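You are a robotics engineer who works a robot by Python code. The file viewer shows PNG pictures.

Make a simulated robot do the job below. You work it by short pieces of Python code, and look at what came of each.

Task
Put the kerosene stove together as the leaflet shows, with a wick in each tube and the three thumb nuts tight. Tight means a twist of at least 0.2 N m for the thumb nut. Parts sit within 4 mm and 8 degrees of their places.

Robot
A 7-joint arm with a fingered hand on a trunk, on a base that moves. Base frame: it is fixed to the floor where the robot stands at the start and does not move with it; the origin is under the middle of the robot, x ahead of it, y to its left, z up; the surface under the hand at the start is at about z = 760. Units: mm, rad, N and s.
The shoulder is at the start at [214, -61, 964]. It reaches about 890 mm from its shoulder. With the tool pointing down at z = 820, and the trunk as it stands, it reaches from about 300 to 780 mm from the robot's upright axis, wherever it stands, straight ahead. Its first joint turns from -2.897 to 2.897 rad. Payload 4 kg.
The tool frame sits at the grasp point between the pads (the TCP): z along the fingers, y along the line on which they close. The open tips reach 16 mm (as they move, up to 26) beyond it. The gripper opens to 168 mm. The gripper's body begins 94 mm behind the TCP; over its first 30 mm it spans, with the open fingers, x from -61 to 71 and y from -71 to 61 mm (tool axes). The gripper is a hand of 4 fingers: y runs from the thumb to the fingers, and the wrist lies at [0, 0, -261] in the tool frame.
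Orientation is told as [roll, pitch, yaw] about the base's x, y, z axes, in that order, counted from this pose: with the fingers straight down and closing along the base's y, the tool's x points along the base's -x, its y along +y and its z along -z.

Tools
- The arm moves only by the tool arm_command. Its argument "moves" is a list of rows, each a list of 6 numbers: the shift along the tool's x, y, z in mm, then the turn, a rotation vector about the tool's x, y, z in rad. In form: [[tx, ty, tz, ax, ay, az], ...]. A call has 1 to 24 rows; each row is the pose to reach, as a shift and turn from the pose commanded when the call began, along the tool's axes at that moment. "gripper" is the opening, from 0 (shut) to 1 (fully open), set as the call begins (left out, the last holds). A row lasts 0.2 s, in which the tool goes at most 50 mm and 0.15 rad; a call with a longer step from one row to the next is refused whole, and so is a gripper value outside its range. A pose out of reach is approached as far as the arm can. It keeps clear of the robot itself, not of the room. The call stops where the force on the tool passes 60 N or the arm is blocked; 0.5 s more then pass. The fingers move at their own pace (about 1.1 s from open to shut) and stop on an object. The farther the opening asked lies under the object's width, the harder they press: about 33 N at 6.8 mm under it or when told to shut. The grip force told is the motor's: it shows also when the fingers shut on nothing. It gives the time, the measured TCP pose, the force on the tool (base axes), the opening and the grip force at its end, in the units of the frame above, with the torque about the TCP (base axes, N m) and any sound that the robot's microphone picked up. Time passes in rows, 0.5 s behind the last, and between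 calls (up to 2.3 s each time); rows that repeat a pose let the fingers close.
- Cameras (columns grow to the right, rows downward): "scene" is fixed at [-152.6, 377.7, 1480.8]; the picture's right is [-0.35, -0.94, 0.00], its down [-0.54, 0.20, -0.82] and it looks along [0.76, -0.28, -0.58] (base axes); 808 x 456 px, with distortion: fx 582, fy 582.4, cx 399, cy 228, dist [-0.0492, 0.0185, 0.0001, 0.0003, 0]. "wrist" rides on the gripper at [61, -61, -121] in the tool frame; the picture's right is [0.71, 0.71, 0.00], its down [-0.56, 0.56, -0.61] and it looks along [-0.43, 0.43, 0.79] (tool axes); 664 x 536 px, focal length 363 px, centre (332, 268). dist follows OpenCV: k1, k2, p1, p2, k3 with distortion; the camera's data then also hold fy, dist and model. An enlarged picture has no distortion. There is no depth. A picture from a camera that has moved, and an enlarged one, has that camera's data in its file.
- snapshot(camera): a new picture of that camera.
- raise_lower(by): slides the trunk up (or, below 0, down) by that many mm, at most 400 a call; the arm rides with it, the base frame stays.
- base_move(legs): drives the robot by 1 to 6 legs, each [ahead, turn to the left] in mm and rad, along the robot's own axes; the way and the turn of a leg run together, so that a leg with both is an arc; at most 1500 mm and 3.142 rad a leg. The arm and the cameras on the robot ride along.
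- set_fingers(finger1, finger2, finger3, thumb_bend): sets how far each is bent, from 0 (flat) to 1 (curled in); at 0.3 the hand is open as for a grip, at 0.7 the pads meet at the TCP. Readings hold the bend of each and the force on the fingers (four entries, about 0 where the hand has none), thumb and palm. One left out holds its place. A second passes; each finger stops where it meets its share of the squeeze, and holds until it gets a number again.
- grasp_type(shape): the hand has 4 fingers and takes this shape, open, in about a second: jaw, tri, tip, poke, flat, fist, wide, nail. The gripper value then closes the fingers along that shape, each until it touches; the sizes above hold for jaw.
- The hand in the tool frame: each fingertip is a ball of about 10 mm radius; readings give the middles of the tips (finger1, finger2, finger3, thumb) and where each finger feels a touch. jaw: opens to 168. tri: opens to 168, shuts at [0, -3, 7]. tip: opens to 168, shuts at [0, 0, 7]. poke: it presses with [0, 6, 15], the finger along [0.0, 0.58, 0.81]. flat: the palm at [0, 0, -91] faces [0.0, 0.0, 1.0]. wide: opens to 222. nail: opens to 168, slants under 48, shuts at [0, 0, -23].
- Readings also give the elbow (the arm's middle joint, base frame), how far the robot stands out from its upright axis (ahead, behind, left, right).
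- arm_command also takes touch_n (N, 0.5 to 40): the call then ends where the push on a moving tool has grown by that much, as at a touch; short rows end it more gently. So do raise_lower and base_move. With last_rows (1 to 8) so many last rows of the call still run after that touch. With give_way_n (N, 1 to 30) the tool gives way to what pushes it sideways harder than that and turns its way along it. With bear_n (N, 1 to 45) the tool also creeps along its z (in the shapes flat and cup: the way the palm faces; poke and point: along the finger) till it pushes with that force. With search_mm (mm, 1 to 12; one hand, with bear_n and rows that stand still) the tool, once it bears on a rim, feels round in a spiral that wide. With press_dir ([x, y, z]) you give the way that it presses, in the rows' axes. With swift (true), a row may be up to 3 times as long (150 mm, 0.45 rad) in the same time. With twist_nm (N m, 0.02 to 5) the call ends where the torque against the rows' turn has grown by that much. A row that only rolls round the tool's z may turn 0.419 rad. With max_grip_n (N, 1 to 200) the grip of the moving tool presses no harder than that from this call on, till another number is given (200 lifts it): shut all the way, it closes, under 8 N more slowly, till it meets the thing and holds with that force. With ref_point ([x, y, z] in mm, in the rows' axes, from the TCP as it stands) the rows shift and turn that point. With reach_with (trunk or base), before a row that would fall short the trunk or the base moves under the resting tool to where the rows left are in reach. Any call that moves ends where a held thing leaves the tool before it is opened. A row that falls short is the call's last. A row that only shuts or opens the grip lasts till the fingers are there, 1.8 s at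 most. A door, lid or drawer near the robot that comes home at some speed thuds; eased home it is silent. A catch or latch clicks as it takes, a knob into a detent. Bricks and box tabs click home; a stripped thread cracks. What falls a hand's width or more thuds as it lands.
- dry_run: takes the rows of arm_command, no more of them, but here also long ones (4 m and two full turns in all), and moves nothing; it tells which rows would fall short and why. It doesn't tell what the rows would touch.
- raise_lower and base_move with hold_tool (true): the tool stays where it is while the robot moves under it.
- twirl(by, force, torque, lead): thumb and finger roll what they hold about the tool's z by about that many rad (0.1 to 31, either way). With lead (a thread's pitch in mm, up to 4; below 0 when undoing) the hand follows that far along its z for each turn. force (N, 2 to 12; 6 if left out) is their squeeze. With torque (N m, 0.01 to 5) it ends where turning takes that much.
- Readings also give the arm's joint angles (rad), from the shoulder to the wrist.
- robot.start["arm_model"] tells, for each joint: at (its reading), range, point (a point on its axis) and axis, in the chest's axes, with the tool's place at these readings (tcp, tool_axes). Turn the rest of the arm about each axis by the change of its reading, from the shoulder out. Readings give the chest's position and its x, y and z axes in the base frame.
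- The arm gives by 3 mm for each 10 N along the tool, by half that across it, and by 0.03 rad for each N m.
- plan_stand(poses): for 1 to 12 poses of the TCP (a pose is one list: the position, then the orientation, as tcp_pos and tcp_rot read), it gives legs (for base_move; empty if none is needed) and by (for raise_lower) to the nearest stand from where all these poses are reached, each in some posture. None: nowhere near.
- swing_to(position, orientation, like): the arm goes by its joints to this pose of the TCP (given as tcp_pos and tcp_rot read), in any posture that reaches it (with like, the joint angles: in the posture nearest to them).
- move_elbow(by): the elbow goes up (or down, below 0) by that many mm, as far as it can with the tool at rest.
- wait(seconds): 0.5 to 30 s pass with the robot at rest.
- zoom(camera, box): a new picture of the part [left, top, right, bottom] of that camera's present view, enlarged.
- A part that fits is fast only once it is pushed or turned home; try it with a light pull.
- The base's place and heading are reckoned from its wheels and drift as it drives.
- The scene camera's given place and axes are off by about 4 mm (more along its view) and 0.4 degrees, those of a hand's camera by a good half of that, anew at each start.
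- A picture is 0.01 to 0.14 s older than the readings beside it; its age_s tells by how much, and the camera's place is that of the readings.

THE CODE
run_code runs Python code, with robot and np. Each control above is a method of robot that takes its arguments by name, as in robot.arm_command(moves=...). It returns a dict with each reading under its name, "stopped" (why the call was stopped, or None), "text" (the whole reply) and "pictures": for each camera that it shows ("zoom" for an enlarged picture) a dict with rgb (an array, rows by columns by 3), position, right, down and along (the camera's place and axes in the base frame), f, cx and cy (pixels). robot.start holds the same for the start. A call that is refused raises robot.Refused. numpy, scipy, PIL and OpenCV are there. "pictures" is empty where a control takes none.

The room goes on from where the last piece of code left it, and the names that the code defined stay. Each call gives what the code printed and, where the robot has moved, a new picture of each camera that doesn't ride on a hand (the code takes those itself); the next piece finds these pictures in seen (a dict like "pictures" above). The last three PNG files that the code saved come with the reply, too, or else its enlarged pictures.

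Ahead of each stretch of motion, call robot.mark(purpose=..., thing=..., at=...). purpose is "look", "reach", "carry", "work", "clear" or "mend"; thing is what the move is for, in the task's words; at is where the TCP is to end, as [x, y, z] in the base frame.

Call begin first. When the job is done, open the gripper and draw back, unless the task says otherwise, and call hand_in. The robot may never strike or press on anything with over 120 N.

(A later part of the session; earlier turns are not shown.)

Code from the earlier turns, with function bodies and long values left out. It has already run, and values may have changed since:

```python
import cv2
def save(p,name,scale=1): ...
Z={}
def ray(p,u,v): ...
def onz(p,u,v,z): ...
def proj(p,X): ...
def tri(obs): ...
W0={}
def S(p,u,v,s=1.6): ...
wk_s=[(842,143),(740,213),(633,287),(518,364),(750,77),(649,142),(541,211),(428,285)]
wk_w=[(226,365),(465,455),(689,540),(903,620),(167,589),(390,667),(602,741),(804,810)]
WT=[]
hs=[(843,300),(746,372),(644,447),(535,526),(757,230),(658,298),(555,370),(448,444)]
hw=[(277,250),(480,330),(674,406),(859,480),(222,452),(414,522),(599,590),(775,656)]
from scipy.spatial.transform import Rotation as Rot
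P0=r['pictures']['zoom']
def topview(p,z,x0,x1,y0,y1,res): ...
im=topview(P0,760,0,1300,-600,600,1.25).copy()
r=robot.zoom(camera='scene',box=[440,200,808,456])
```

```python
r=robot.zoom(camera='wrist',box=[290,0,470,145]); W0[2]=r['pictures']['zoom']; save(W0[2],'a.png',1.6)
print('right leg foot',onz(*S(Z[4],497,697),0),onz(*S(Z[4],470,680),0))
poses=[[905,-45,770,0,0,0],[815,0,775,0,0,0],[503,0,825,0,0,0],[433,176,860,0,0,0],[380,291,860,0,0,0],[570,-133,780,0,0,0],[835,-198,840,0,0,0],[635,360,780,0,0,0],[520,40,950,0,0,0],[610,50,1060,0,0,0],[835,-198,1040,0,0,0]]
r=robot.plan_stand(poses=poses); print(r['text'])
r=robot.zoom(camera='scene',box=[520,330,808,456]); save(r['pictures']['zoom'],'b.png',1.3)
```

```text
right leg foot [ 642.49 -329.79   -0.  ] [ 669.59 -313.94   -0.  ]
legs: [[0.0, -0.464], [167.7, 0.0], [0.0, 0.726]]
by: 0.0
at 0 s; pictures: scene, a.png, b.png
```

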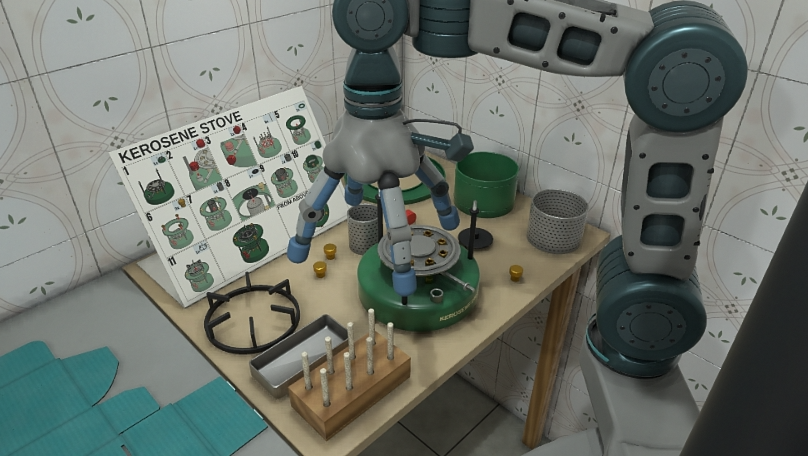

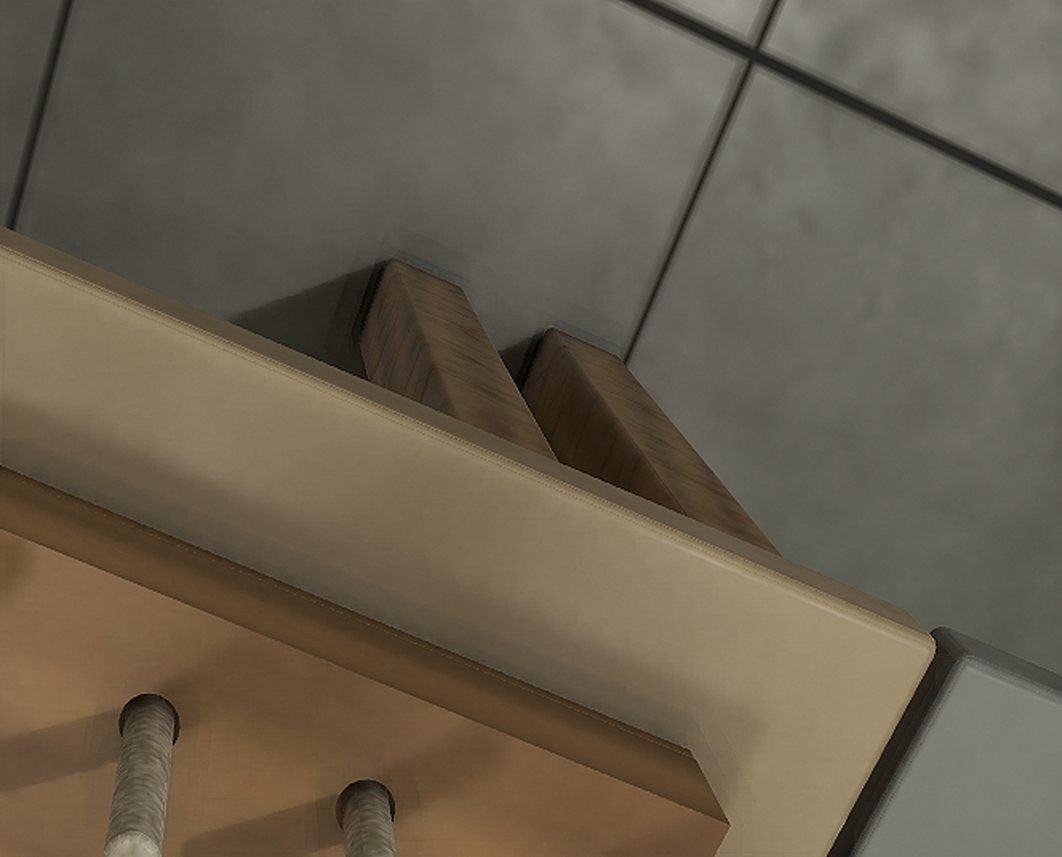

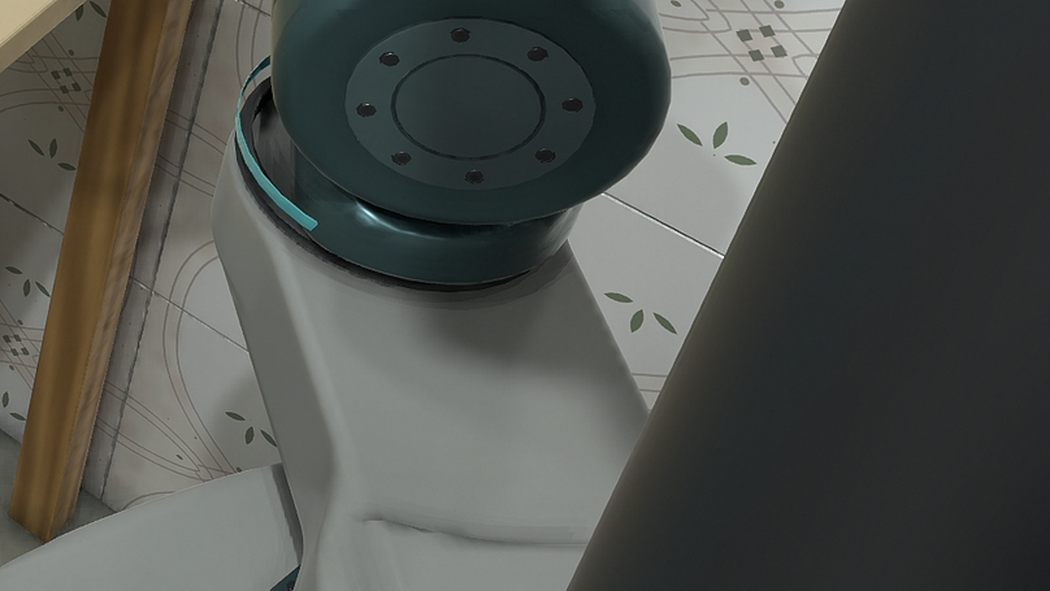

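```python
print('left leg',onz(*S(W0[2],390,258),0),onz(*S(W0[2],462,290),0),onz(*S(W0[2],360,335),0))
R0=np.diag([-1.,1,-1])
def Rrpy(rpy): return Rot.from_euler('xyz',rpy).as_matrix()@R0
def Ryaw(y): return Rrpy([0,0,y])
last=robot.start
def cur(): return np.array(last['tcp_pos'],float),Rrpy(last['tcp_rot'])
def row(P,R,P0_,R0_): return list(R0_.T@(np.array(P,float)-P0_))+list(Rot.from_matrix(R0_.T@R).as_rotvec())
def test(stand,P,yaw):
    c,s_=np.cos(-stand[2]),np.sin(-stand[2]); d=np.array(P[:2])-stand[:2]
    Q=[c*d[0]-s_*d[1],s_*d[0]+c*d[1],P[2]]
    p0,r0=cur()
    mid=(p0+Q)/2; mid[2]=1050
    t=robot.dry_run(moves=[row([500,50,1050],Ryaw((yaw-stand[2])/2),p0,r0),row(Q,Ryaw(yaw-stand[2]),p0,r0)])
    return t['text']
st=np.array([168,-25,-0.3])
for P,yaw in [([912,-48,775],-1.57),([925,-48,775],-1.57),([912,-48,1000],-1.57),([480,-10,822],0.42),([480,-10,822],-2.7),([520,45,980],-1.57),([380,291,860],0),([433,176,960],0),([635,360,780],0),([610,50,1080],-0.8)]:
    print(P,yaw,test(st,P,yaw))
```

```text
left leg [366.39 288.48   0.  ] [350.68 322.9    0.  ] [398.66 301.88   0.  ]
[912, -48, 775] -1.57 every row is in reach
fingertips at the last pose, as now bent (base frame): [[690.0, 287.0, 768.0], [806.0, 226.0, 768.0], [745.0, 110.0, 768.0], [629.0, 171.0, 768.0]]
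[925, -48, 775] -1.57 every row is in reach
fingertips at the last pose, as now bent (base frame): [[702.0, 291.0, 768.0], [819.0, 230.0, 768.0], [757.0, 114.0, 768.0], [641.0, 175.0, 768.0]]
[912, -48, 1000] -1.57 would fall short: row 2 (row 2: the arm can't take that pose from this posture; short by 13.0 mm and 0.035 rad; the last pose is in reach with the trunk moved by 50.0 mm; with reach_with the robot looks for a place from which the rows are in reach)
fingertips at the last pose, as now bent (base frame): [[690.0, 287.0, 993.0], [806.0, 226.0, 993.0], [745.0, 110.0, 993.0], [629.0, 171.0, 993.0]]
[480, -10, 822] 0.42 every row is in reach
fingertips at the last pose, as now bent (base frame): [[223.0, 46.0, 815.0], [232.0, 178.0, 815.0], [363.0, 169.0, 815.0], [355.0, 38.0, 815.0]]
[480, -10, 822] -2.7 every row is in reach
fingertips at the last pose, as now bent (base frame): [[362.0, 170.0, 815.0], [356.0, 39.0, 815.0], [225.0, 45.0, 815.0], [231.0, 176.0, 815.0]]
[520, 45, 980] -1.57 every row is in reach
fingertips at the last pose, as now bent (base frame): [[288.0, 261.0, 973.0], [404.0, 199.0, 973.0], [343.0, 83.0, 973.0], [227.0, 145.0, 973.0]]
[380, 291, 860] 0 would fall short: row 2 (row 2: joint 2, 5 at its end (1 is at the shoulder); short by 280.0 mm and 0.087 rad; another posture of the arm reaches the last pose; with reach_with the robot looks for a place from which the rows are in reach)
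fingertips at the last pose, as now bent (base frame): [[20.0, 338.0, 853.0], [82.0, 455.0, 853.0], [198.0, 393.0, 853.0], [137.0, 277.0, 853.0]]
[433, 176, 960] 0 would fall short: row 2 (row 2: joint 2, 5 at its end (1 is at the shoulder); short by 119.0 mm and 0.052 rad; another posture of the arm reaches the last pose; with reach_with the robot looks for a place from which the rows are in reach)
fingertips at the last pose, as now bent (base frame): [[105.0, 244.0, 953.0], [166.0, 360.0, 953.0], [283.0, 299.0, 953.0], [221.0, 183.0, 953.0]]
[635, 360, 780] 0 every row is in reach
fingertips at the last pose, as now bent (base frame): [[244.0, 479.0, 773.0], [305.0, 596.0, 773.0], [421.0, 534.0, 773.0], [360.0, 418.0, 773.0]]
[610, 50, 1080] -0.8 every row is in reach
fingertips at the last pose, as now bent (base frame): [[318.0, 248.0, 1073.0], [445.0, 285.0, 1073.0], [482.0, 159.0, 1073.0], [355.0, 122.0, 1073.0]]
at 0 s; pictures: scene
```

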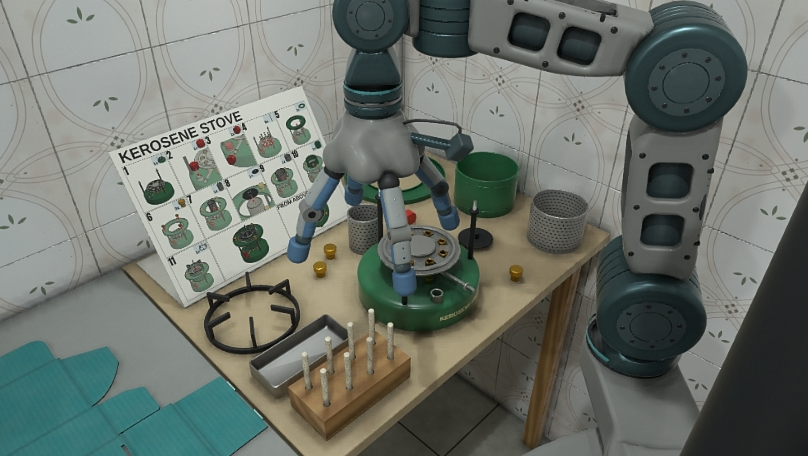

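```python
def testpath(stand,pts):
    c,s_=np.cos(-stand[2]),np.sin(-stand[2]); p0,r0=cur(); rows=[]
    for P,yaw in pts:
        d=np.array(P[:2])-stand[:2]
        rows.append(row([c*d[0]-s_*d[1],s_*d[0]+c*d[1],P[2]],Ryaw(yaw-stand[2]),p0,r0))
    return robot.dry_run(moves=rows)['text'].split('fingertips')[0]
pA=[([800,20,980],-0.5),([800,20,780],-0.5),([800,20,980],-0.5),([525,45,980],-0.5),([525,45,830],-0.5),([480,-10,822],0.42),([480,-10,980],0.42),([380,291,980],0),([380,291,860],0),([380,291,980],0),([600,50,980],0),([600,50,860],0),([600,50,980],0),([433,176,980],0),([433,176,860],0),([433,176,980],0),([600,50,980],0)]
pB=[([600,50,980],-0.8),([912,-48,900],-1.57),([912,-48,770],-1.57),([912,-48,900],-1.57),([850,-30,990],-1.57),([515,50,990],-1.57),([570,-133,990],-1),([570,-133,780],-1),([570,-133,990],-1),([610,50,1080],-1),([635,360,1000],0),([635,360,780],0)]
for st in [[150,-75,0.262],[165,-60,0],[170,0,0],[170,-40,0.15],[165,-90,0.1]]:
    print(st,testpath(np.array(st,float),pA),testpath(np.array(st,float),pB))
```

```text
[150, -75, 0.262] every row is in reach
 every row is in reach

[165, -60, 0] every row is in reach
 every row is in reach

[170, 0, 0] would fall short: row 15 (row 15: the arm would meet the robot's body; short by 40.0 mm and 0.0 rad; another posture of the arm reaches the last pose; with reach_with the robot looks for a place from which the rows are in reach)
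 every row is in reach

[170, -40, 0.15] every row is in reach
 every row is in reach

[165, -90, 0.1] every row is in reach
 every row is in reach
at 0 s; pictures: scene
```

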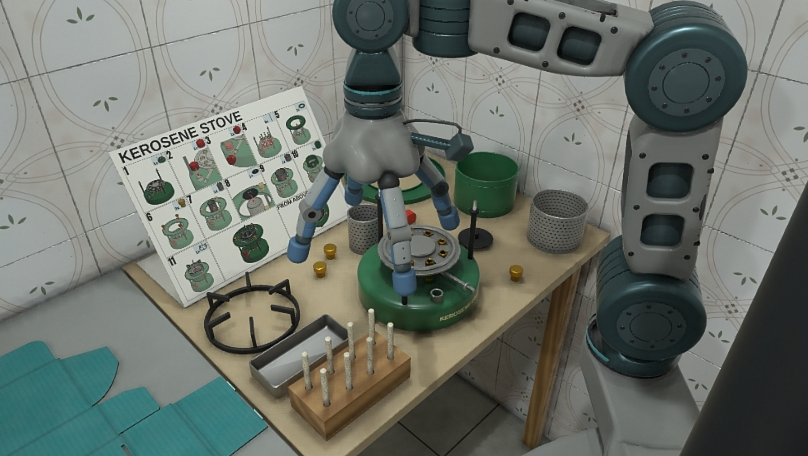

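```python
def show(r,keys=('stopped','time_s','tcp_pos','tcp_rot','force','ft_torque','gripper_width','finger_force')):
    print(' | '.join(f"{k}={r.get(k)}" for k in keys))
robot.mark(purpose='reach',thing='filler cap',at=[520,170,1082])
last=robot.base_move(legs=[[25,-0.55],[135,0],[30,0.68]]); print(last['text'])
r=robot.snapshot(camera='wrist'); W1=r['pictures']['wrist']; save(W1,'w.png',1.5)
r=robot.zoom(camera='scene',box=[320,145,530,290]); Z[5]=r['pictures']['zoom']; save(Z[5],'c.png',1.6)
```

```text
time_s: 4.8
tcp_pos: [516.4, 174.2, 1081.0]
tcp_rot: [0.0, 0.001, 0.142]
force: [0.2, -0.9, 0.3]
ft_torque: [-0.04, 0.04, 0.02]
gripper_width: 168.3
finger_force: 0.0
shape: jaw
bend: [0.3, 0.3, 0.3, 0.3]
finger forces: [0.0, 0.1, 0.0, 0.0, 0.0, 0.0]
fingertips: [[92.4, 0.0, 6.4], [-0.2, 92.8, 7.2], [-93.2, -0.5, 6.7], [0.1, -93.4, 6.9]]
joint angles: [0.375, -1.316, -0.014, 1.585, -0.304, 1.571, -0.326]
elbow: [407.6, -86.2, 1306.5]
trunk travel left (down, up): [-528.0, 62.0]
robot x, y, heading: [171.2, -85.5, 0.14]
stands out: [487.0, 263.0, 312.0, 267.0]
chest position: [166.9, -85.0, 1043.3]
chest axes: [[0.9899, 0.1416, -0.0002], [-0.1416, 0.9899, -0.0002], [0.0002, 0.0002, 1.0]]
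at 5 s; pictures: scene, w.png, c.png
```

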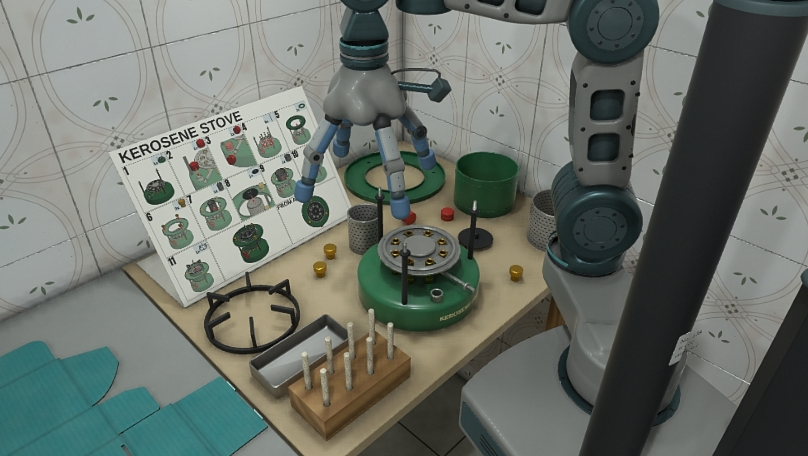

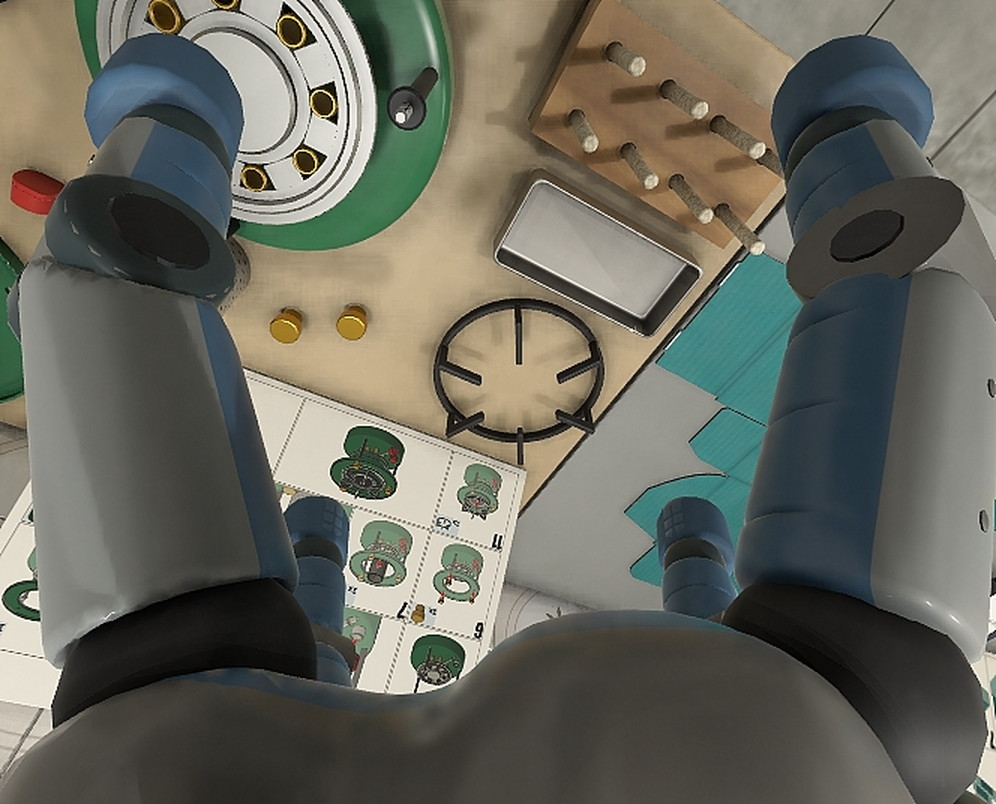

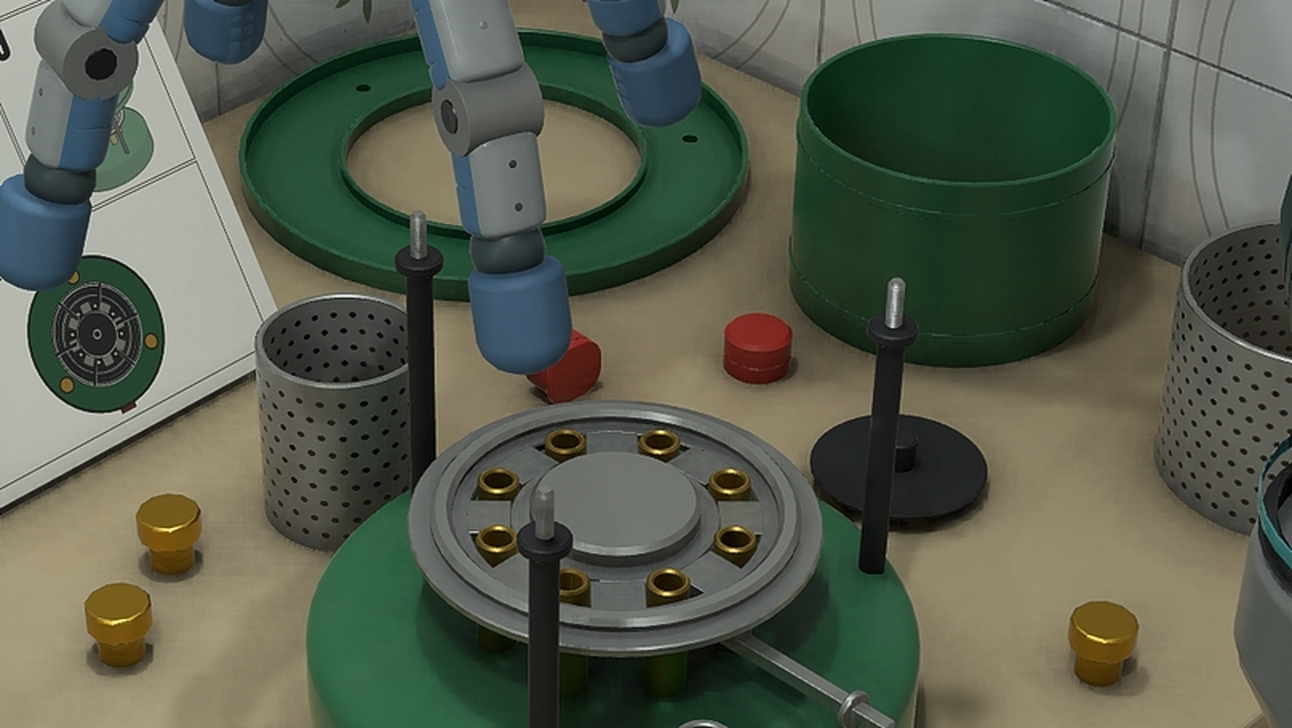

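```python
def mega(cam,box,k):
    """stitch enlargements into one undistorted picture with k times the focal length"""
    Wd,Hd,f0=(808,456,582.) if cam=='scene' else (664,536,362.6)
    tw,th=Wd/k,Hd/k
    nx=max(1,int(np.ceil((box[2]-box[0]-tw*.08)/(tw*.92)))); ny=max(1,int(np.ceil((box[3]-box[1]-th*.08)/(th*.92))))
    ps=[]
    for y in (np.linspace(box[1],box[3]-th,ny) if ny>1 else [np.clip((box[1]+box[3]-th)/2,0,Hd-th)]):
        for x in (np.linspace(box[0],box[2]-tw,nx) if nx>1 else [np.clip((box[0]+box[2]-tw)/2,0,Wd-tw)]):
            ps.append(robot.zoom(camera=cam,box=[float(x),float(y),float(x+tw),float(y+th)])['pictures']['zoom'])
    F=f0*k
    xs=[(-p['cx']/p['f'],(p['rgb'].shape[1]-1-p['cx'])/p['f']) for p in ps]; ys=[(-p['cy']/p['f'],(p['rgb'].shape[0]-1-p['cy'])/p['f']) for p in ps]
    x0,x1,y0,y1=min(a for a,b in xs),max(b for a,b in xs),min(a for a,b in ys),max(b for a,b in ys)
    w,h=int((x1-x0)*F),int((y1-y0)*F); out=np.zeros((h,w,3),np.uint8); cx,cy=-x0*F,-y0*F
    for p in ps:
        s=F/p['f']; M=np.array([[s,0,cx-s*p['cx']],[0,s,cy-s*p['cy']]])
        im=cv2.warpAffine(p['rgb'],M,(w,h),flags=cv2.INTER_CUBIC); m=np.zeros(p['rgb'].shape[:2],np.uint8); m[2:-2,2:-2]=1
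        m=cv2.warpAffine(m,M,(w,h),flags=cv2.INTER_NEAREST)>0; out[m]=im[m]
    q={k_:ps[0][k_] for k_ in ('position','right','down','along')}; q.update(rgb=out,f=F,cx=cx,cy=cy,cam=cam)
    if cam=='wrist': q['tcp']=cur()
    return q
def crop(p,u0,v0,w,h,s=1.):
    M=np.array([[s,0,-s*u0],[0,s,-s*v0]],float)
    q=dict(p); q.update(rgb=cv2.warpAffine(p['rgb'],M,(int(w*s),int(h*s)),flags=cv2.INTER_CUBIC),f=p['f']*s,cx=(p['cx']-u0)*s,cy=(p['cy']-v0)*s); return q
def around(p,X,w,h,s=1.):
    u,v=proj(p,X); return crop(p,u-w/2,v-h/2,w,h,s)
MS1=mega('scene',[190,140,600,440],6); print(MS1['rgb'].shape)
MW1=mega('wrist',[0,0,540,400],4); print(MW1['rgb'].shape)
A=around(MS1,[610,50,870],640,520,1.8); save(A,'a.png')
B=crop(MW1,330,0,900,680,1.3); save(B,'b.png')
r=robot.zoom(camera='scene',box=[275,185,355,235]); save(r['pictures']['zoom'],'c.png',1.6); LA=r['pictures']['zoom']
```

```text
(1817, 2497, 3)
(1598, 2158, 3)
at 5 s; pictures: a.png, b.png, c.png
```

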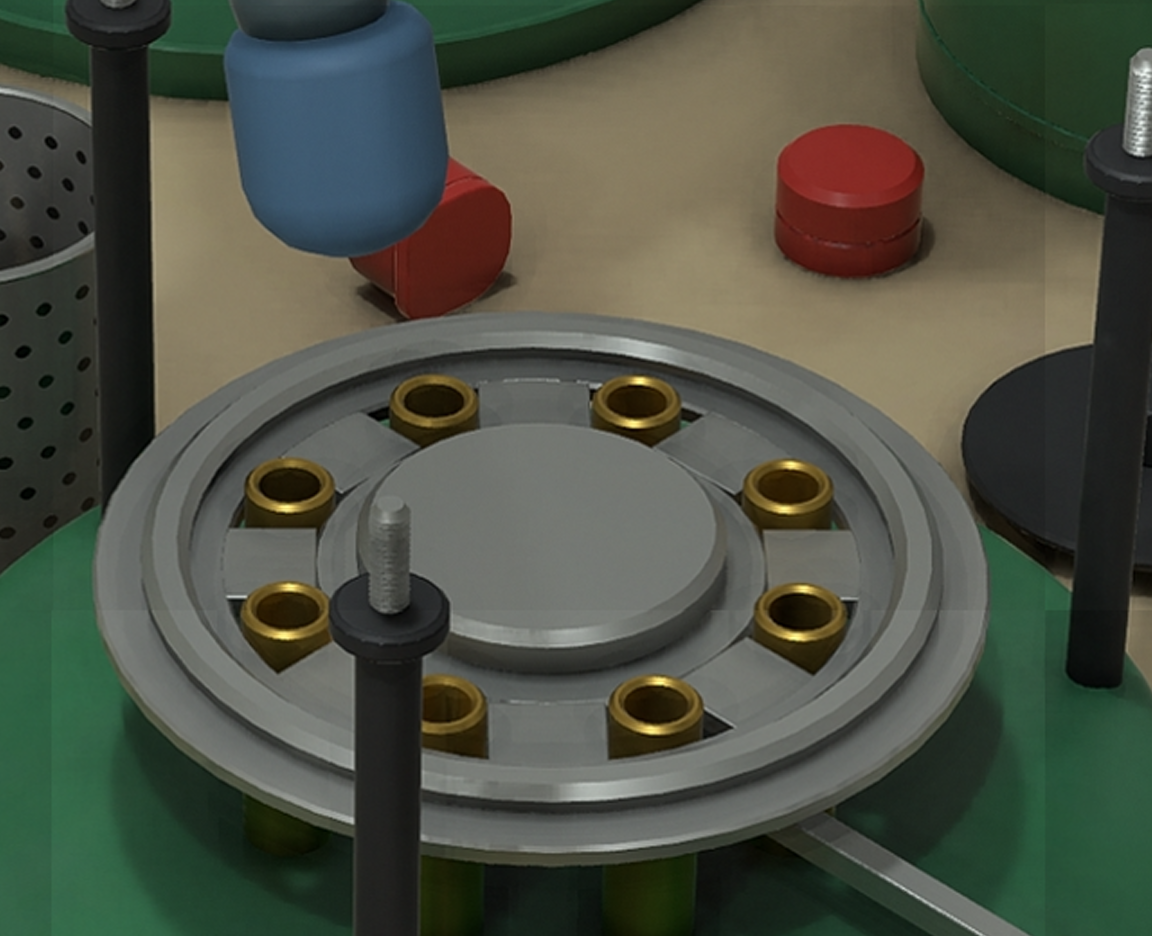

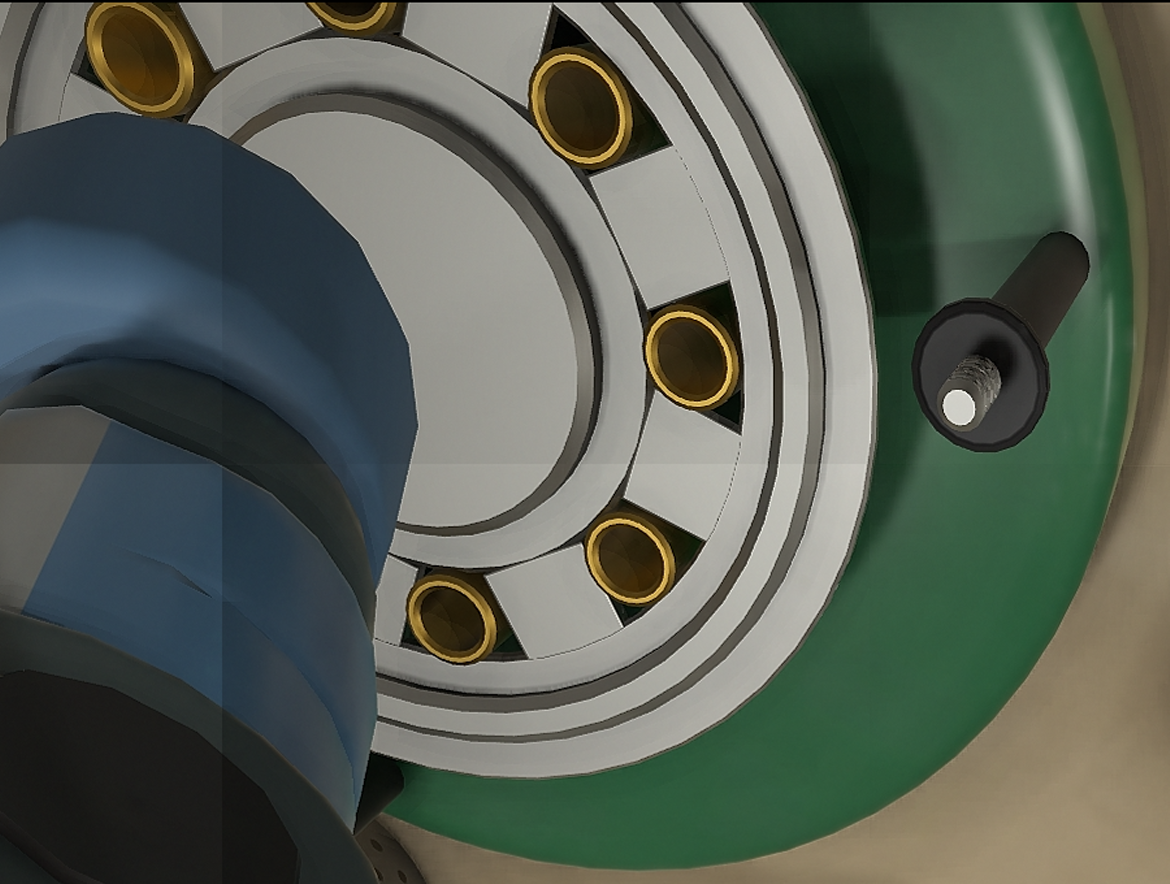

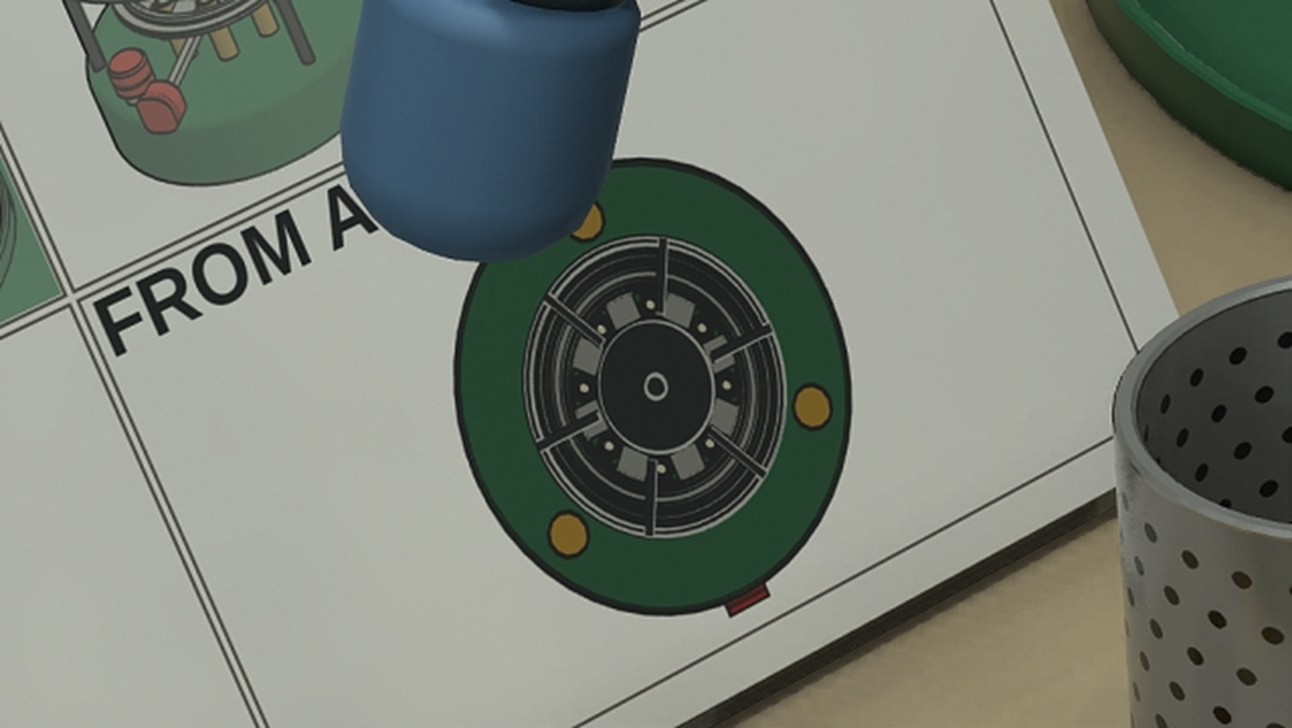

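```python
OBS=[]  # (view key, picture, name, u, v)
def ob(key,p,**kw):
    for n,(u,v) in kw.items(): OBS.append((key,{k:p[k] for k in ('position','right','down','along','f','cx','cy')},n,u,v))
ob('S',A,T0=(435,402),T1=(290,485),T2=(286,611),T4=(655,705),T5=(800,611),T6=(788,487),T7=(636,402),P1=(391,502),P2=(1144,54),cap=(850,162),C1=(390,606))
ob('W1',B,T3=(692,358),T2=(630,559),T1=(452,621),T4=(580,109),T6=(139,55),P1=(959,408),C1=(980,376))
A=around(MS1,[425,242,865],720,600,1.5); save(A,'a.png')
B=around(MW1,[425,242,865],600,640,1.5); save(B,'b.png')
C1=around(MW1,[735,200,780],400,220,2); C2=around(MS1,[735,200,780],300,220,2); C3=around(MW1,[815,0,775],220,200,2.5)
im=np.zeros((940,1400,3),np.uint8); im[:440,:800]=C1['rgb']; im[:440,800:]=C2['rgb']; im[440:,:550]=C3['rgb']; save(im,'c.png')
```

```text
at 5 s; pictures: a.png, b.png, c.png
```

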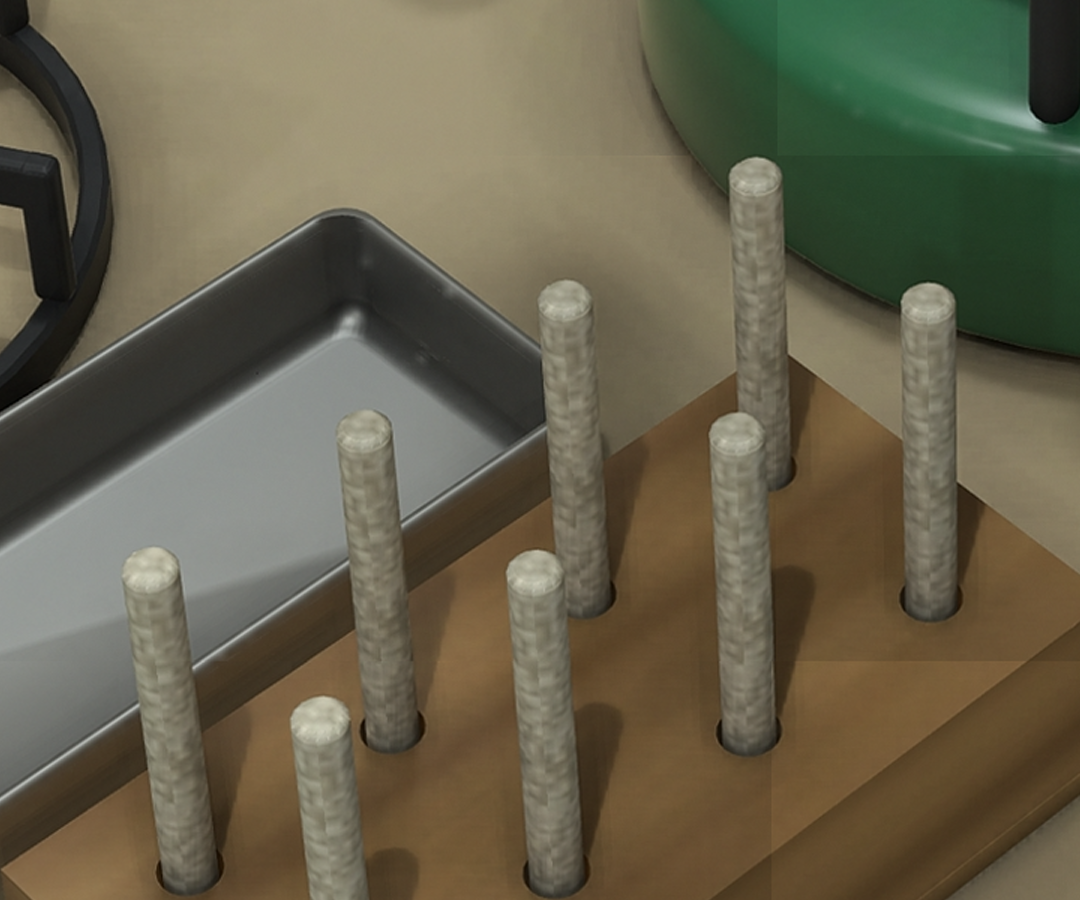

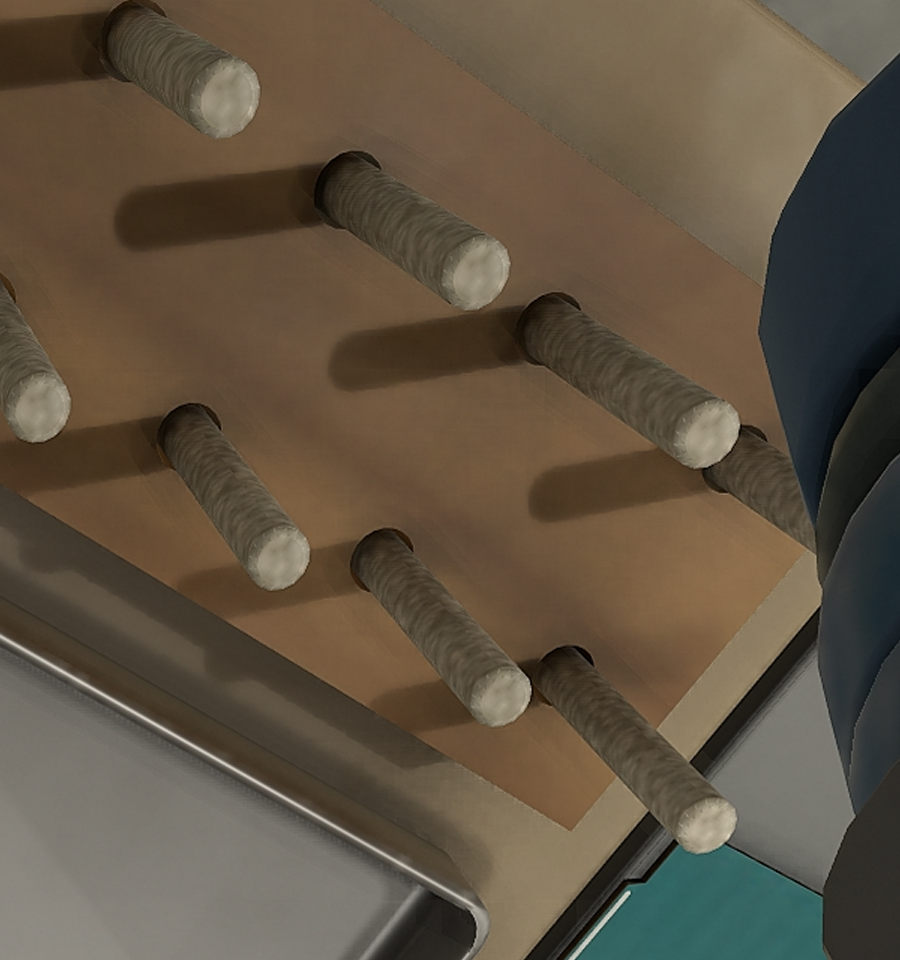

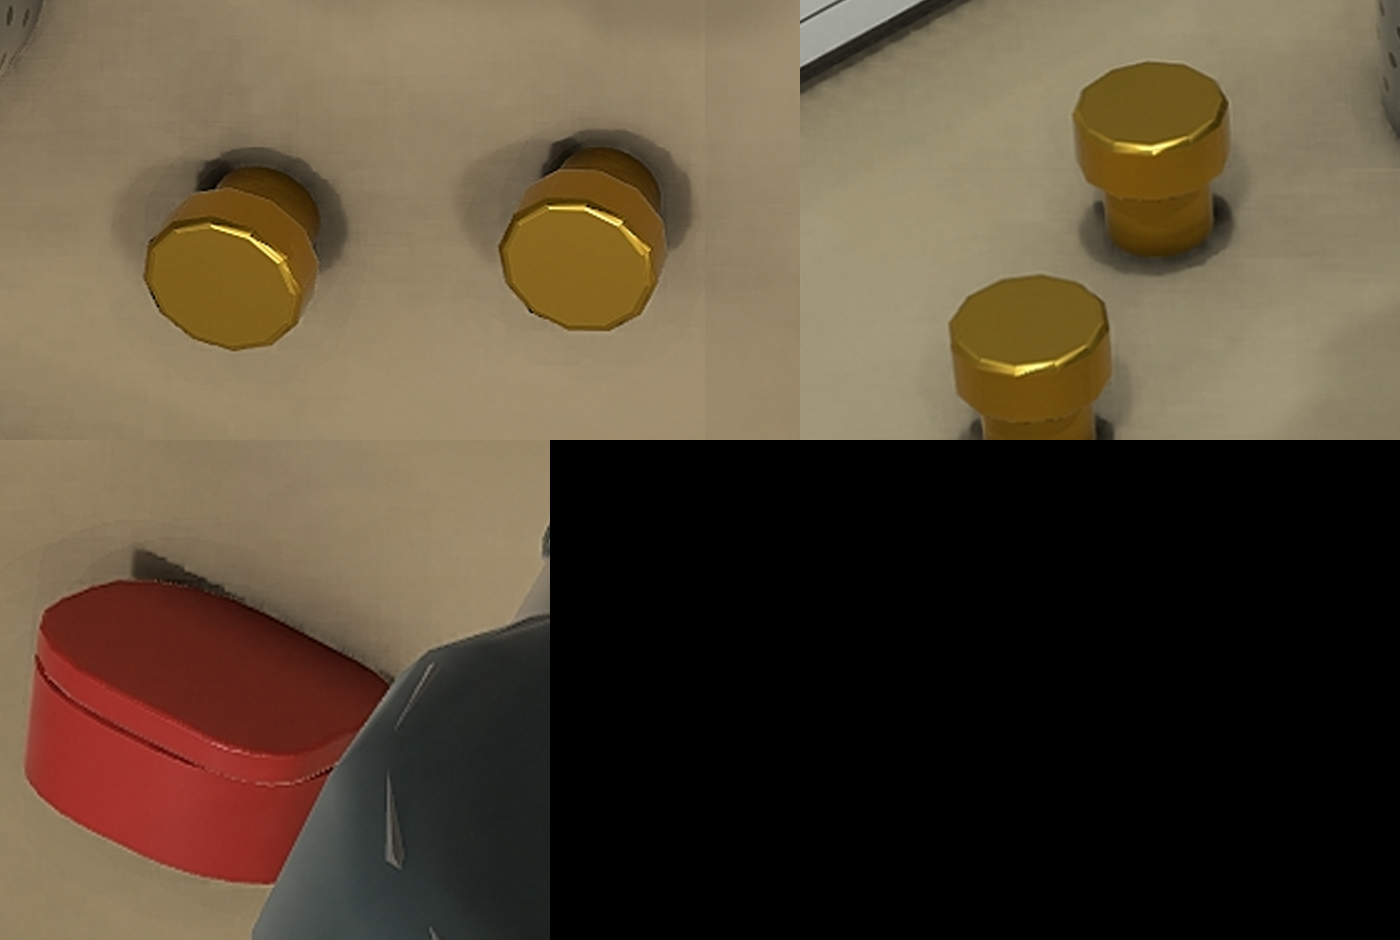

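```python
ob('S',A,K0=(928,301),K1=(737,432),K2=(535,570),K3=(320,718),K4=(756,175),K5=(566,298),K6=(364,429),K7=(151,568))
ob('W1',B,K0=(226,97),K1=(477,273),K2=(707,434),K4=(41,408),K5=(279,559),K6=(501,696),K7=(707,825))
ob('W1',C1,N0=(224,284),N1=(577,265)); ob('S',C2,N0=(351,105),N1=(229,320))
for i,b in enumerate(wk_w): ob('O0',W0[1],**{f'K{i}':S(None,*b)[1:]})
ob('O0',W0[0],T5=S(None,107,371)[1:],T6=S(None,30,421)[1:],T7=S(None,45,520)[1:],N1=S(None,543,829)[1:],shaft=S(None,201,66)[1:])
ob('S',Z[1],shaft=S(None,989,273)[1:],neck=S(None,637,291)[1:])
from scipy.optimize import least_squares
CAL={'S':np.zeros(6),'W':np.zeros(6),'O':np.zeros(3)}; PTS={}; VJ={}
def corr(p,key,cal=None,vj=None):
    cal=cal or CAL; vj=VJ if vj is None else vj
    Rm=np.stack([p['right'],p['down'],p['along']],1); U,_,Vt=np.linalg.svd(Rm); Rm=U@Vt; pos=np.array(p['position'],float)
    d=cal['S'] if key=='S' else cal['W']
    pos=pos+Rm@d[:3]; Rm=Rm@Rot.from_rotvec(d[3:]*1e-3).as_matrix()
    if key[0]=='O':
        Q=Rot.from_rotvec([0,0,cal['O'][2]*1e-3]).as_matrix(); pos=Q@pos+[cal['O'][0],cal['O'][1],0]; Rm=Q@Rm
    if key in vj:
        pos=pos+vj[key][:3]; Rm=Rot.from_rotvec(vj[key][3:]*1e-3).as_matrix()@Rm
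    q=dict(p); q.update(position=pos,right=Rm[:,0],down=Rm[:,1],along=Rm[:,2]); return q
GROUPS=[[f'T{i}' for i in range(8)],[f'K{i}' for i in range(8)],['N0','N1','N2'],['P0','P1','P2'],['C0','C1','C2']]
KNOWN={}
def solve(verbose=True):
    names=sorted({o[2] for o in OBS}); cnt={n:len({o[0] for o in OBS if o[2]==n}) for n in names}
    good=[n for n in names if cnt[n]>1 or n in KNOWN or any(n in g and any(cnt.get(m,0)>1 for m in g) for g in GROUPS)]
    ob_=[o for o in OBS if o[2] in good]; views=sorted({o[0] for o in ob_ if o[0]!='S'})
    X0=[]
    for n in good:
        oo=[o for o in ob_ if o[2]==n]
        X0.append(PTS[n] if n in PTS else KNOWN[n][0] if n in KNOWN else tri([(corr(o[1],o[0]),o[3],o[4]) for o in oo])[0] if cnt[n]>1 else onz(oo[0][1],oo[0][3],oo[0][4],850))
    x0=np.concatenate([CAL['S'],CAL['W'],CAL['O'],np.concatenate([VJ.get(v,np.zeros(6)) for v in views]),np.ravel(X0)])
    nv=len(views); keys=['S']+views
    base={}
    for k in keys:
        oo=[o for o in ob_ if o[0]==k]
        base[k]=(oo[0][1],np.array([good.index(o[2]) for o in oo]),np.array([[(o[3]-o[1]['cx'])/o[1]['f'],(o[4]-o[1]['cy'])/o[1]['f']] for o in oo]),[o[2] for o in oo])
    def unpack(x): return {'S':x[:6],'W':x[6:12],'O':x[12:15]},{v:x[15+6*i:21+6*i] for i,v in enumerate(views)},x[15+6*nv:].reshape(-1,3)
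    def res(x,det=False):
        cal,vj,X=unpack(x); out=[];dd={}
        for k in keys:
            p,idx,xy,nn=base[k]; q=corr(p,k,cal,vj); D=X[idx]-q['position']; z=D@q['along']
            e=(np.stack([D@q['right'],D@q['down']],1)/z[:,None]-xy)*z[:,None]; out.append(e.ravel()/0.25); dd[k]=dict(zip(nn,np.linalg.norm(e,axis=1).round(2)))
        if det: return dd
        out+=[cal['S']/[8,8,8,12,12,12],cal['W']/[2,2,2,4,4,4],cal['O']/[8,8,15]]+[vj[v]/[.25,.25,.25,.8,.8,.8] for v in views]
        for g in GROUPS:
            zz=np.array([X[good.index(n),2] for n in g if n in good])
            if len(zz)>1: out.append((zz-zz.mean())/0.15)
        for n,(v,sg) in KNOWN.items():
            if n in good: out.append((X[good.index(n)]-v)/sg)
        return np.concatenate(out)
    s=least_squares(res,x0,loss='soft_l1',f_scale=2.)
    cal,vj,X=unpack(s.x); CAL.update(cal); VJ.update(vj); PTS.update(dict(zip(good,X)))
    sd=np.sqrt(np.diag(np.linalg.inv(s.jac.T@s.jac)))
    print('CAL',CAL,'sd',sd[:12],'cost',s.cost)
    if verbose:
        for k,d in res(s.x,True).items(): print(k,VJ.get(k),{n:float(e) for n,e in d.items() if e>0.3})
        for n,x,e in zip(good,X,sd[15+6*nv:].reshape(-1,3)): print(n,x,e)
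solve()
```

```text
CAL {'S': array([ 2.19, -4.14,  1.  ,  2.23, -6.92, -4.25]), 'W': array([ 0.21, -0.03,  0.19, -2.9 , -1.02,  0.9 ]), 'O': array([-0.23, -3.91,  8.36])} sd [3.3  3.56 7.7  3.02 3.53 3.06 1.99 1.95 1.96 2.97 2.82 3.18] cost 14.816124945064635
S None {'T5': 0.35, 'T7': 0.64, 'shaft': 0.31}
O0 [-0.   -0.    0.04 -0.15 -0.54  0.03] {'T7': 0.35, 'N1': 0.73}
W1 [-0.    0.01 -0.04  0.17  0.47 -0.09] {}
C1 [526.57 119.   928.23] [2.37 2.15 3.89]
K0 [430.58 177.41 879.19] [2.17 2.23 4.31]
K1 [413.42 215.28 879.2 ] [2.19 2.38 4.31]
K2 [396.37 252.99 879.21] [2.24 2.59 4.31]
K3 [379.15 290.89 879.18] [2.31 2.85 4.31]
K4 [468.26 194.73 879.21] [2.23 2.3  4.31]
K5 [451.3  232.46 879.2 ] [2.22 2.47 4.31]
K6 [434.09 270.24 879.19] [2.23 2.71 4.31]
K7 [416.84 308.04 879.17] [2.27 2.99 4.31]
N0 [762.06 189.45 789.28] [4.45 2.68 5.41]
N1 [713.04 221.96 789.31] [3.98 2.73 5.4 ]
P1 [526.75 119.06 946.93] [2.36 2.13 3.72]
P2 [597.67 -35.08 946.93] [3.08 2.94 3.72]
T0 [652.09  63.87 866.52] [3.39 2.46 4.52]
T1 [638.24  94.97 866.54] [3.22 2.34 4.52]
T2 [606.22 106.79 866.52] [2.94 2.29 4.52]
T3 [575.05  92.57 866.52] [2.71 2.28 4.52]
T4 [563.5   60.41 866.52] [2.63 2.37 4.52]
T5 [577.97  28.79 866.51] [2.77 2.54 4.52]
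T6 [609.65  17.61 866.52] [3.   2.62 4.52]
T7 [640.49  31.38 866.5 ] [3.28 2.58 4.52]
shaft [494.79   9.07 841.19] [2.47 2.64 4.82]
at 5 s; pictures: none, as the robot has not moved
```

```python
last=robot.grasp_type(shape='tip'); print(last['text'])
r=robot.snapshot(camera='wrist'); save(r['pictures']['wrist'],'w.png',1.5)
MS2=mega('scene',[270,40,480,240],4); save(MS2,'a.png',1.2)
Sc=corr(MS1,'S')
A=around(Sc,[530,50,830],640,440,2); save(A,'b.png')
```

```text
time_s: 5.7
tcp_pos: [516.3, 173.8, 1081.1]
tcp_rot: [0.0, 0.001, 0.142]
force: [0.5, 0.0, -0.2]
ft_torque: [0.01, -0.02, 0.01]
gripper_width: 168.3
finger_force: 0.1
shape: tip
bend: [0.07, 0.3, 0.06, 0.3]
finger forces: [0.1, 0.0, 0.1, 0.1, 0.0, 0.0]
fingertips: [[122.8, -0.4, -11.4], [-0.2, 92.8, 7.2], [-123.2, 0.0, -12.4], [0.1, -93.4, 6.9]]
joint angles: [0.375, -1.316, -0.014, 1.585, -0.304, 1.571, -0.326]
elbow: [407.6, -86.2, 1306.5]
trunk travel left (down, up): [-528.0, 62.0]
robot x, y, heading: [171.2, -85.5, 0.14]
stands out: [519.0, 263.0, 312.0, 267.0]
chest position: [166.7, -85.1, 1043.3]
chest axes: [[0.9901, 0.1406, 0.0], [-0.1406, 0.9901, -0.0001], [0.0, 0.0001, 1.0]]
at 6 s; pictures: scene, w.png, a.png, b.png
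```

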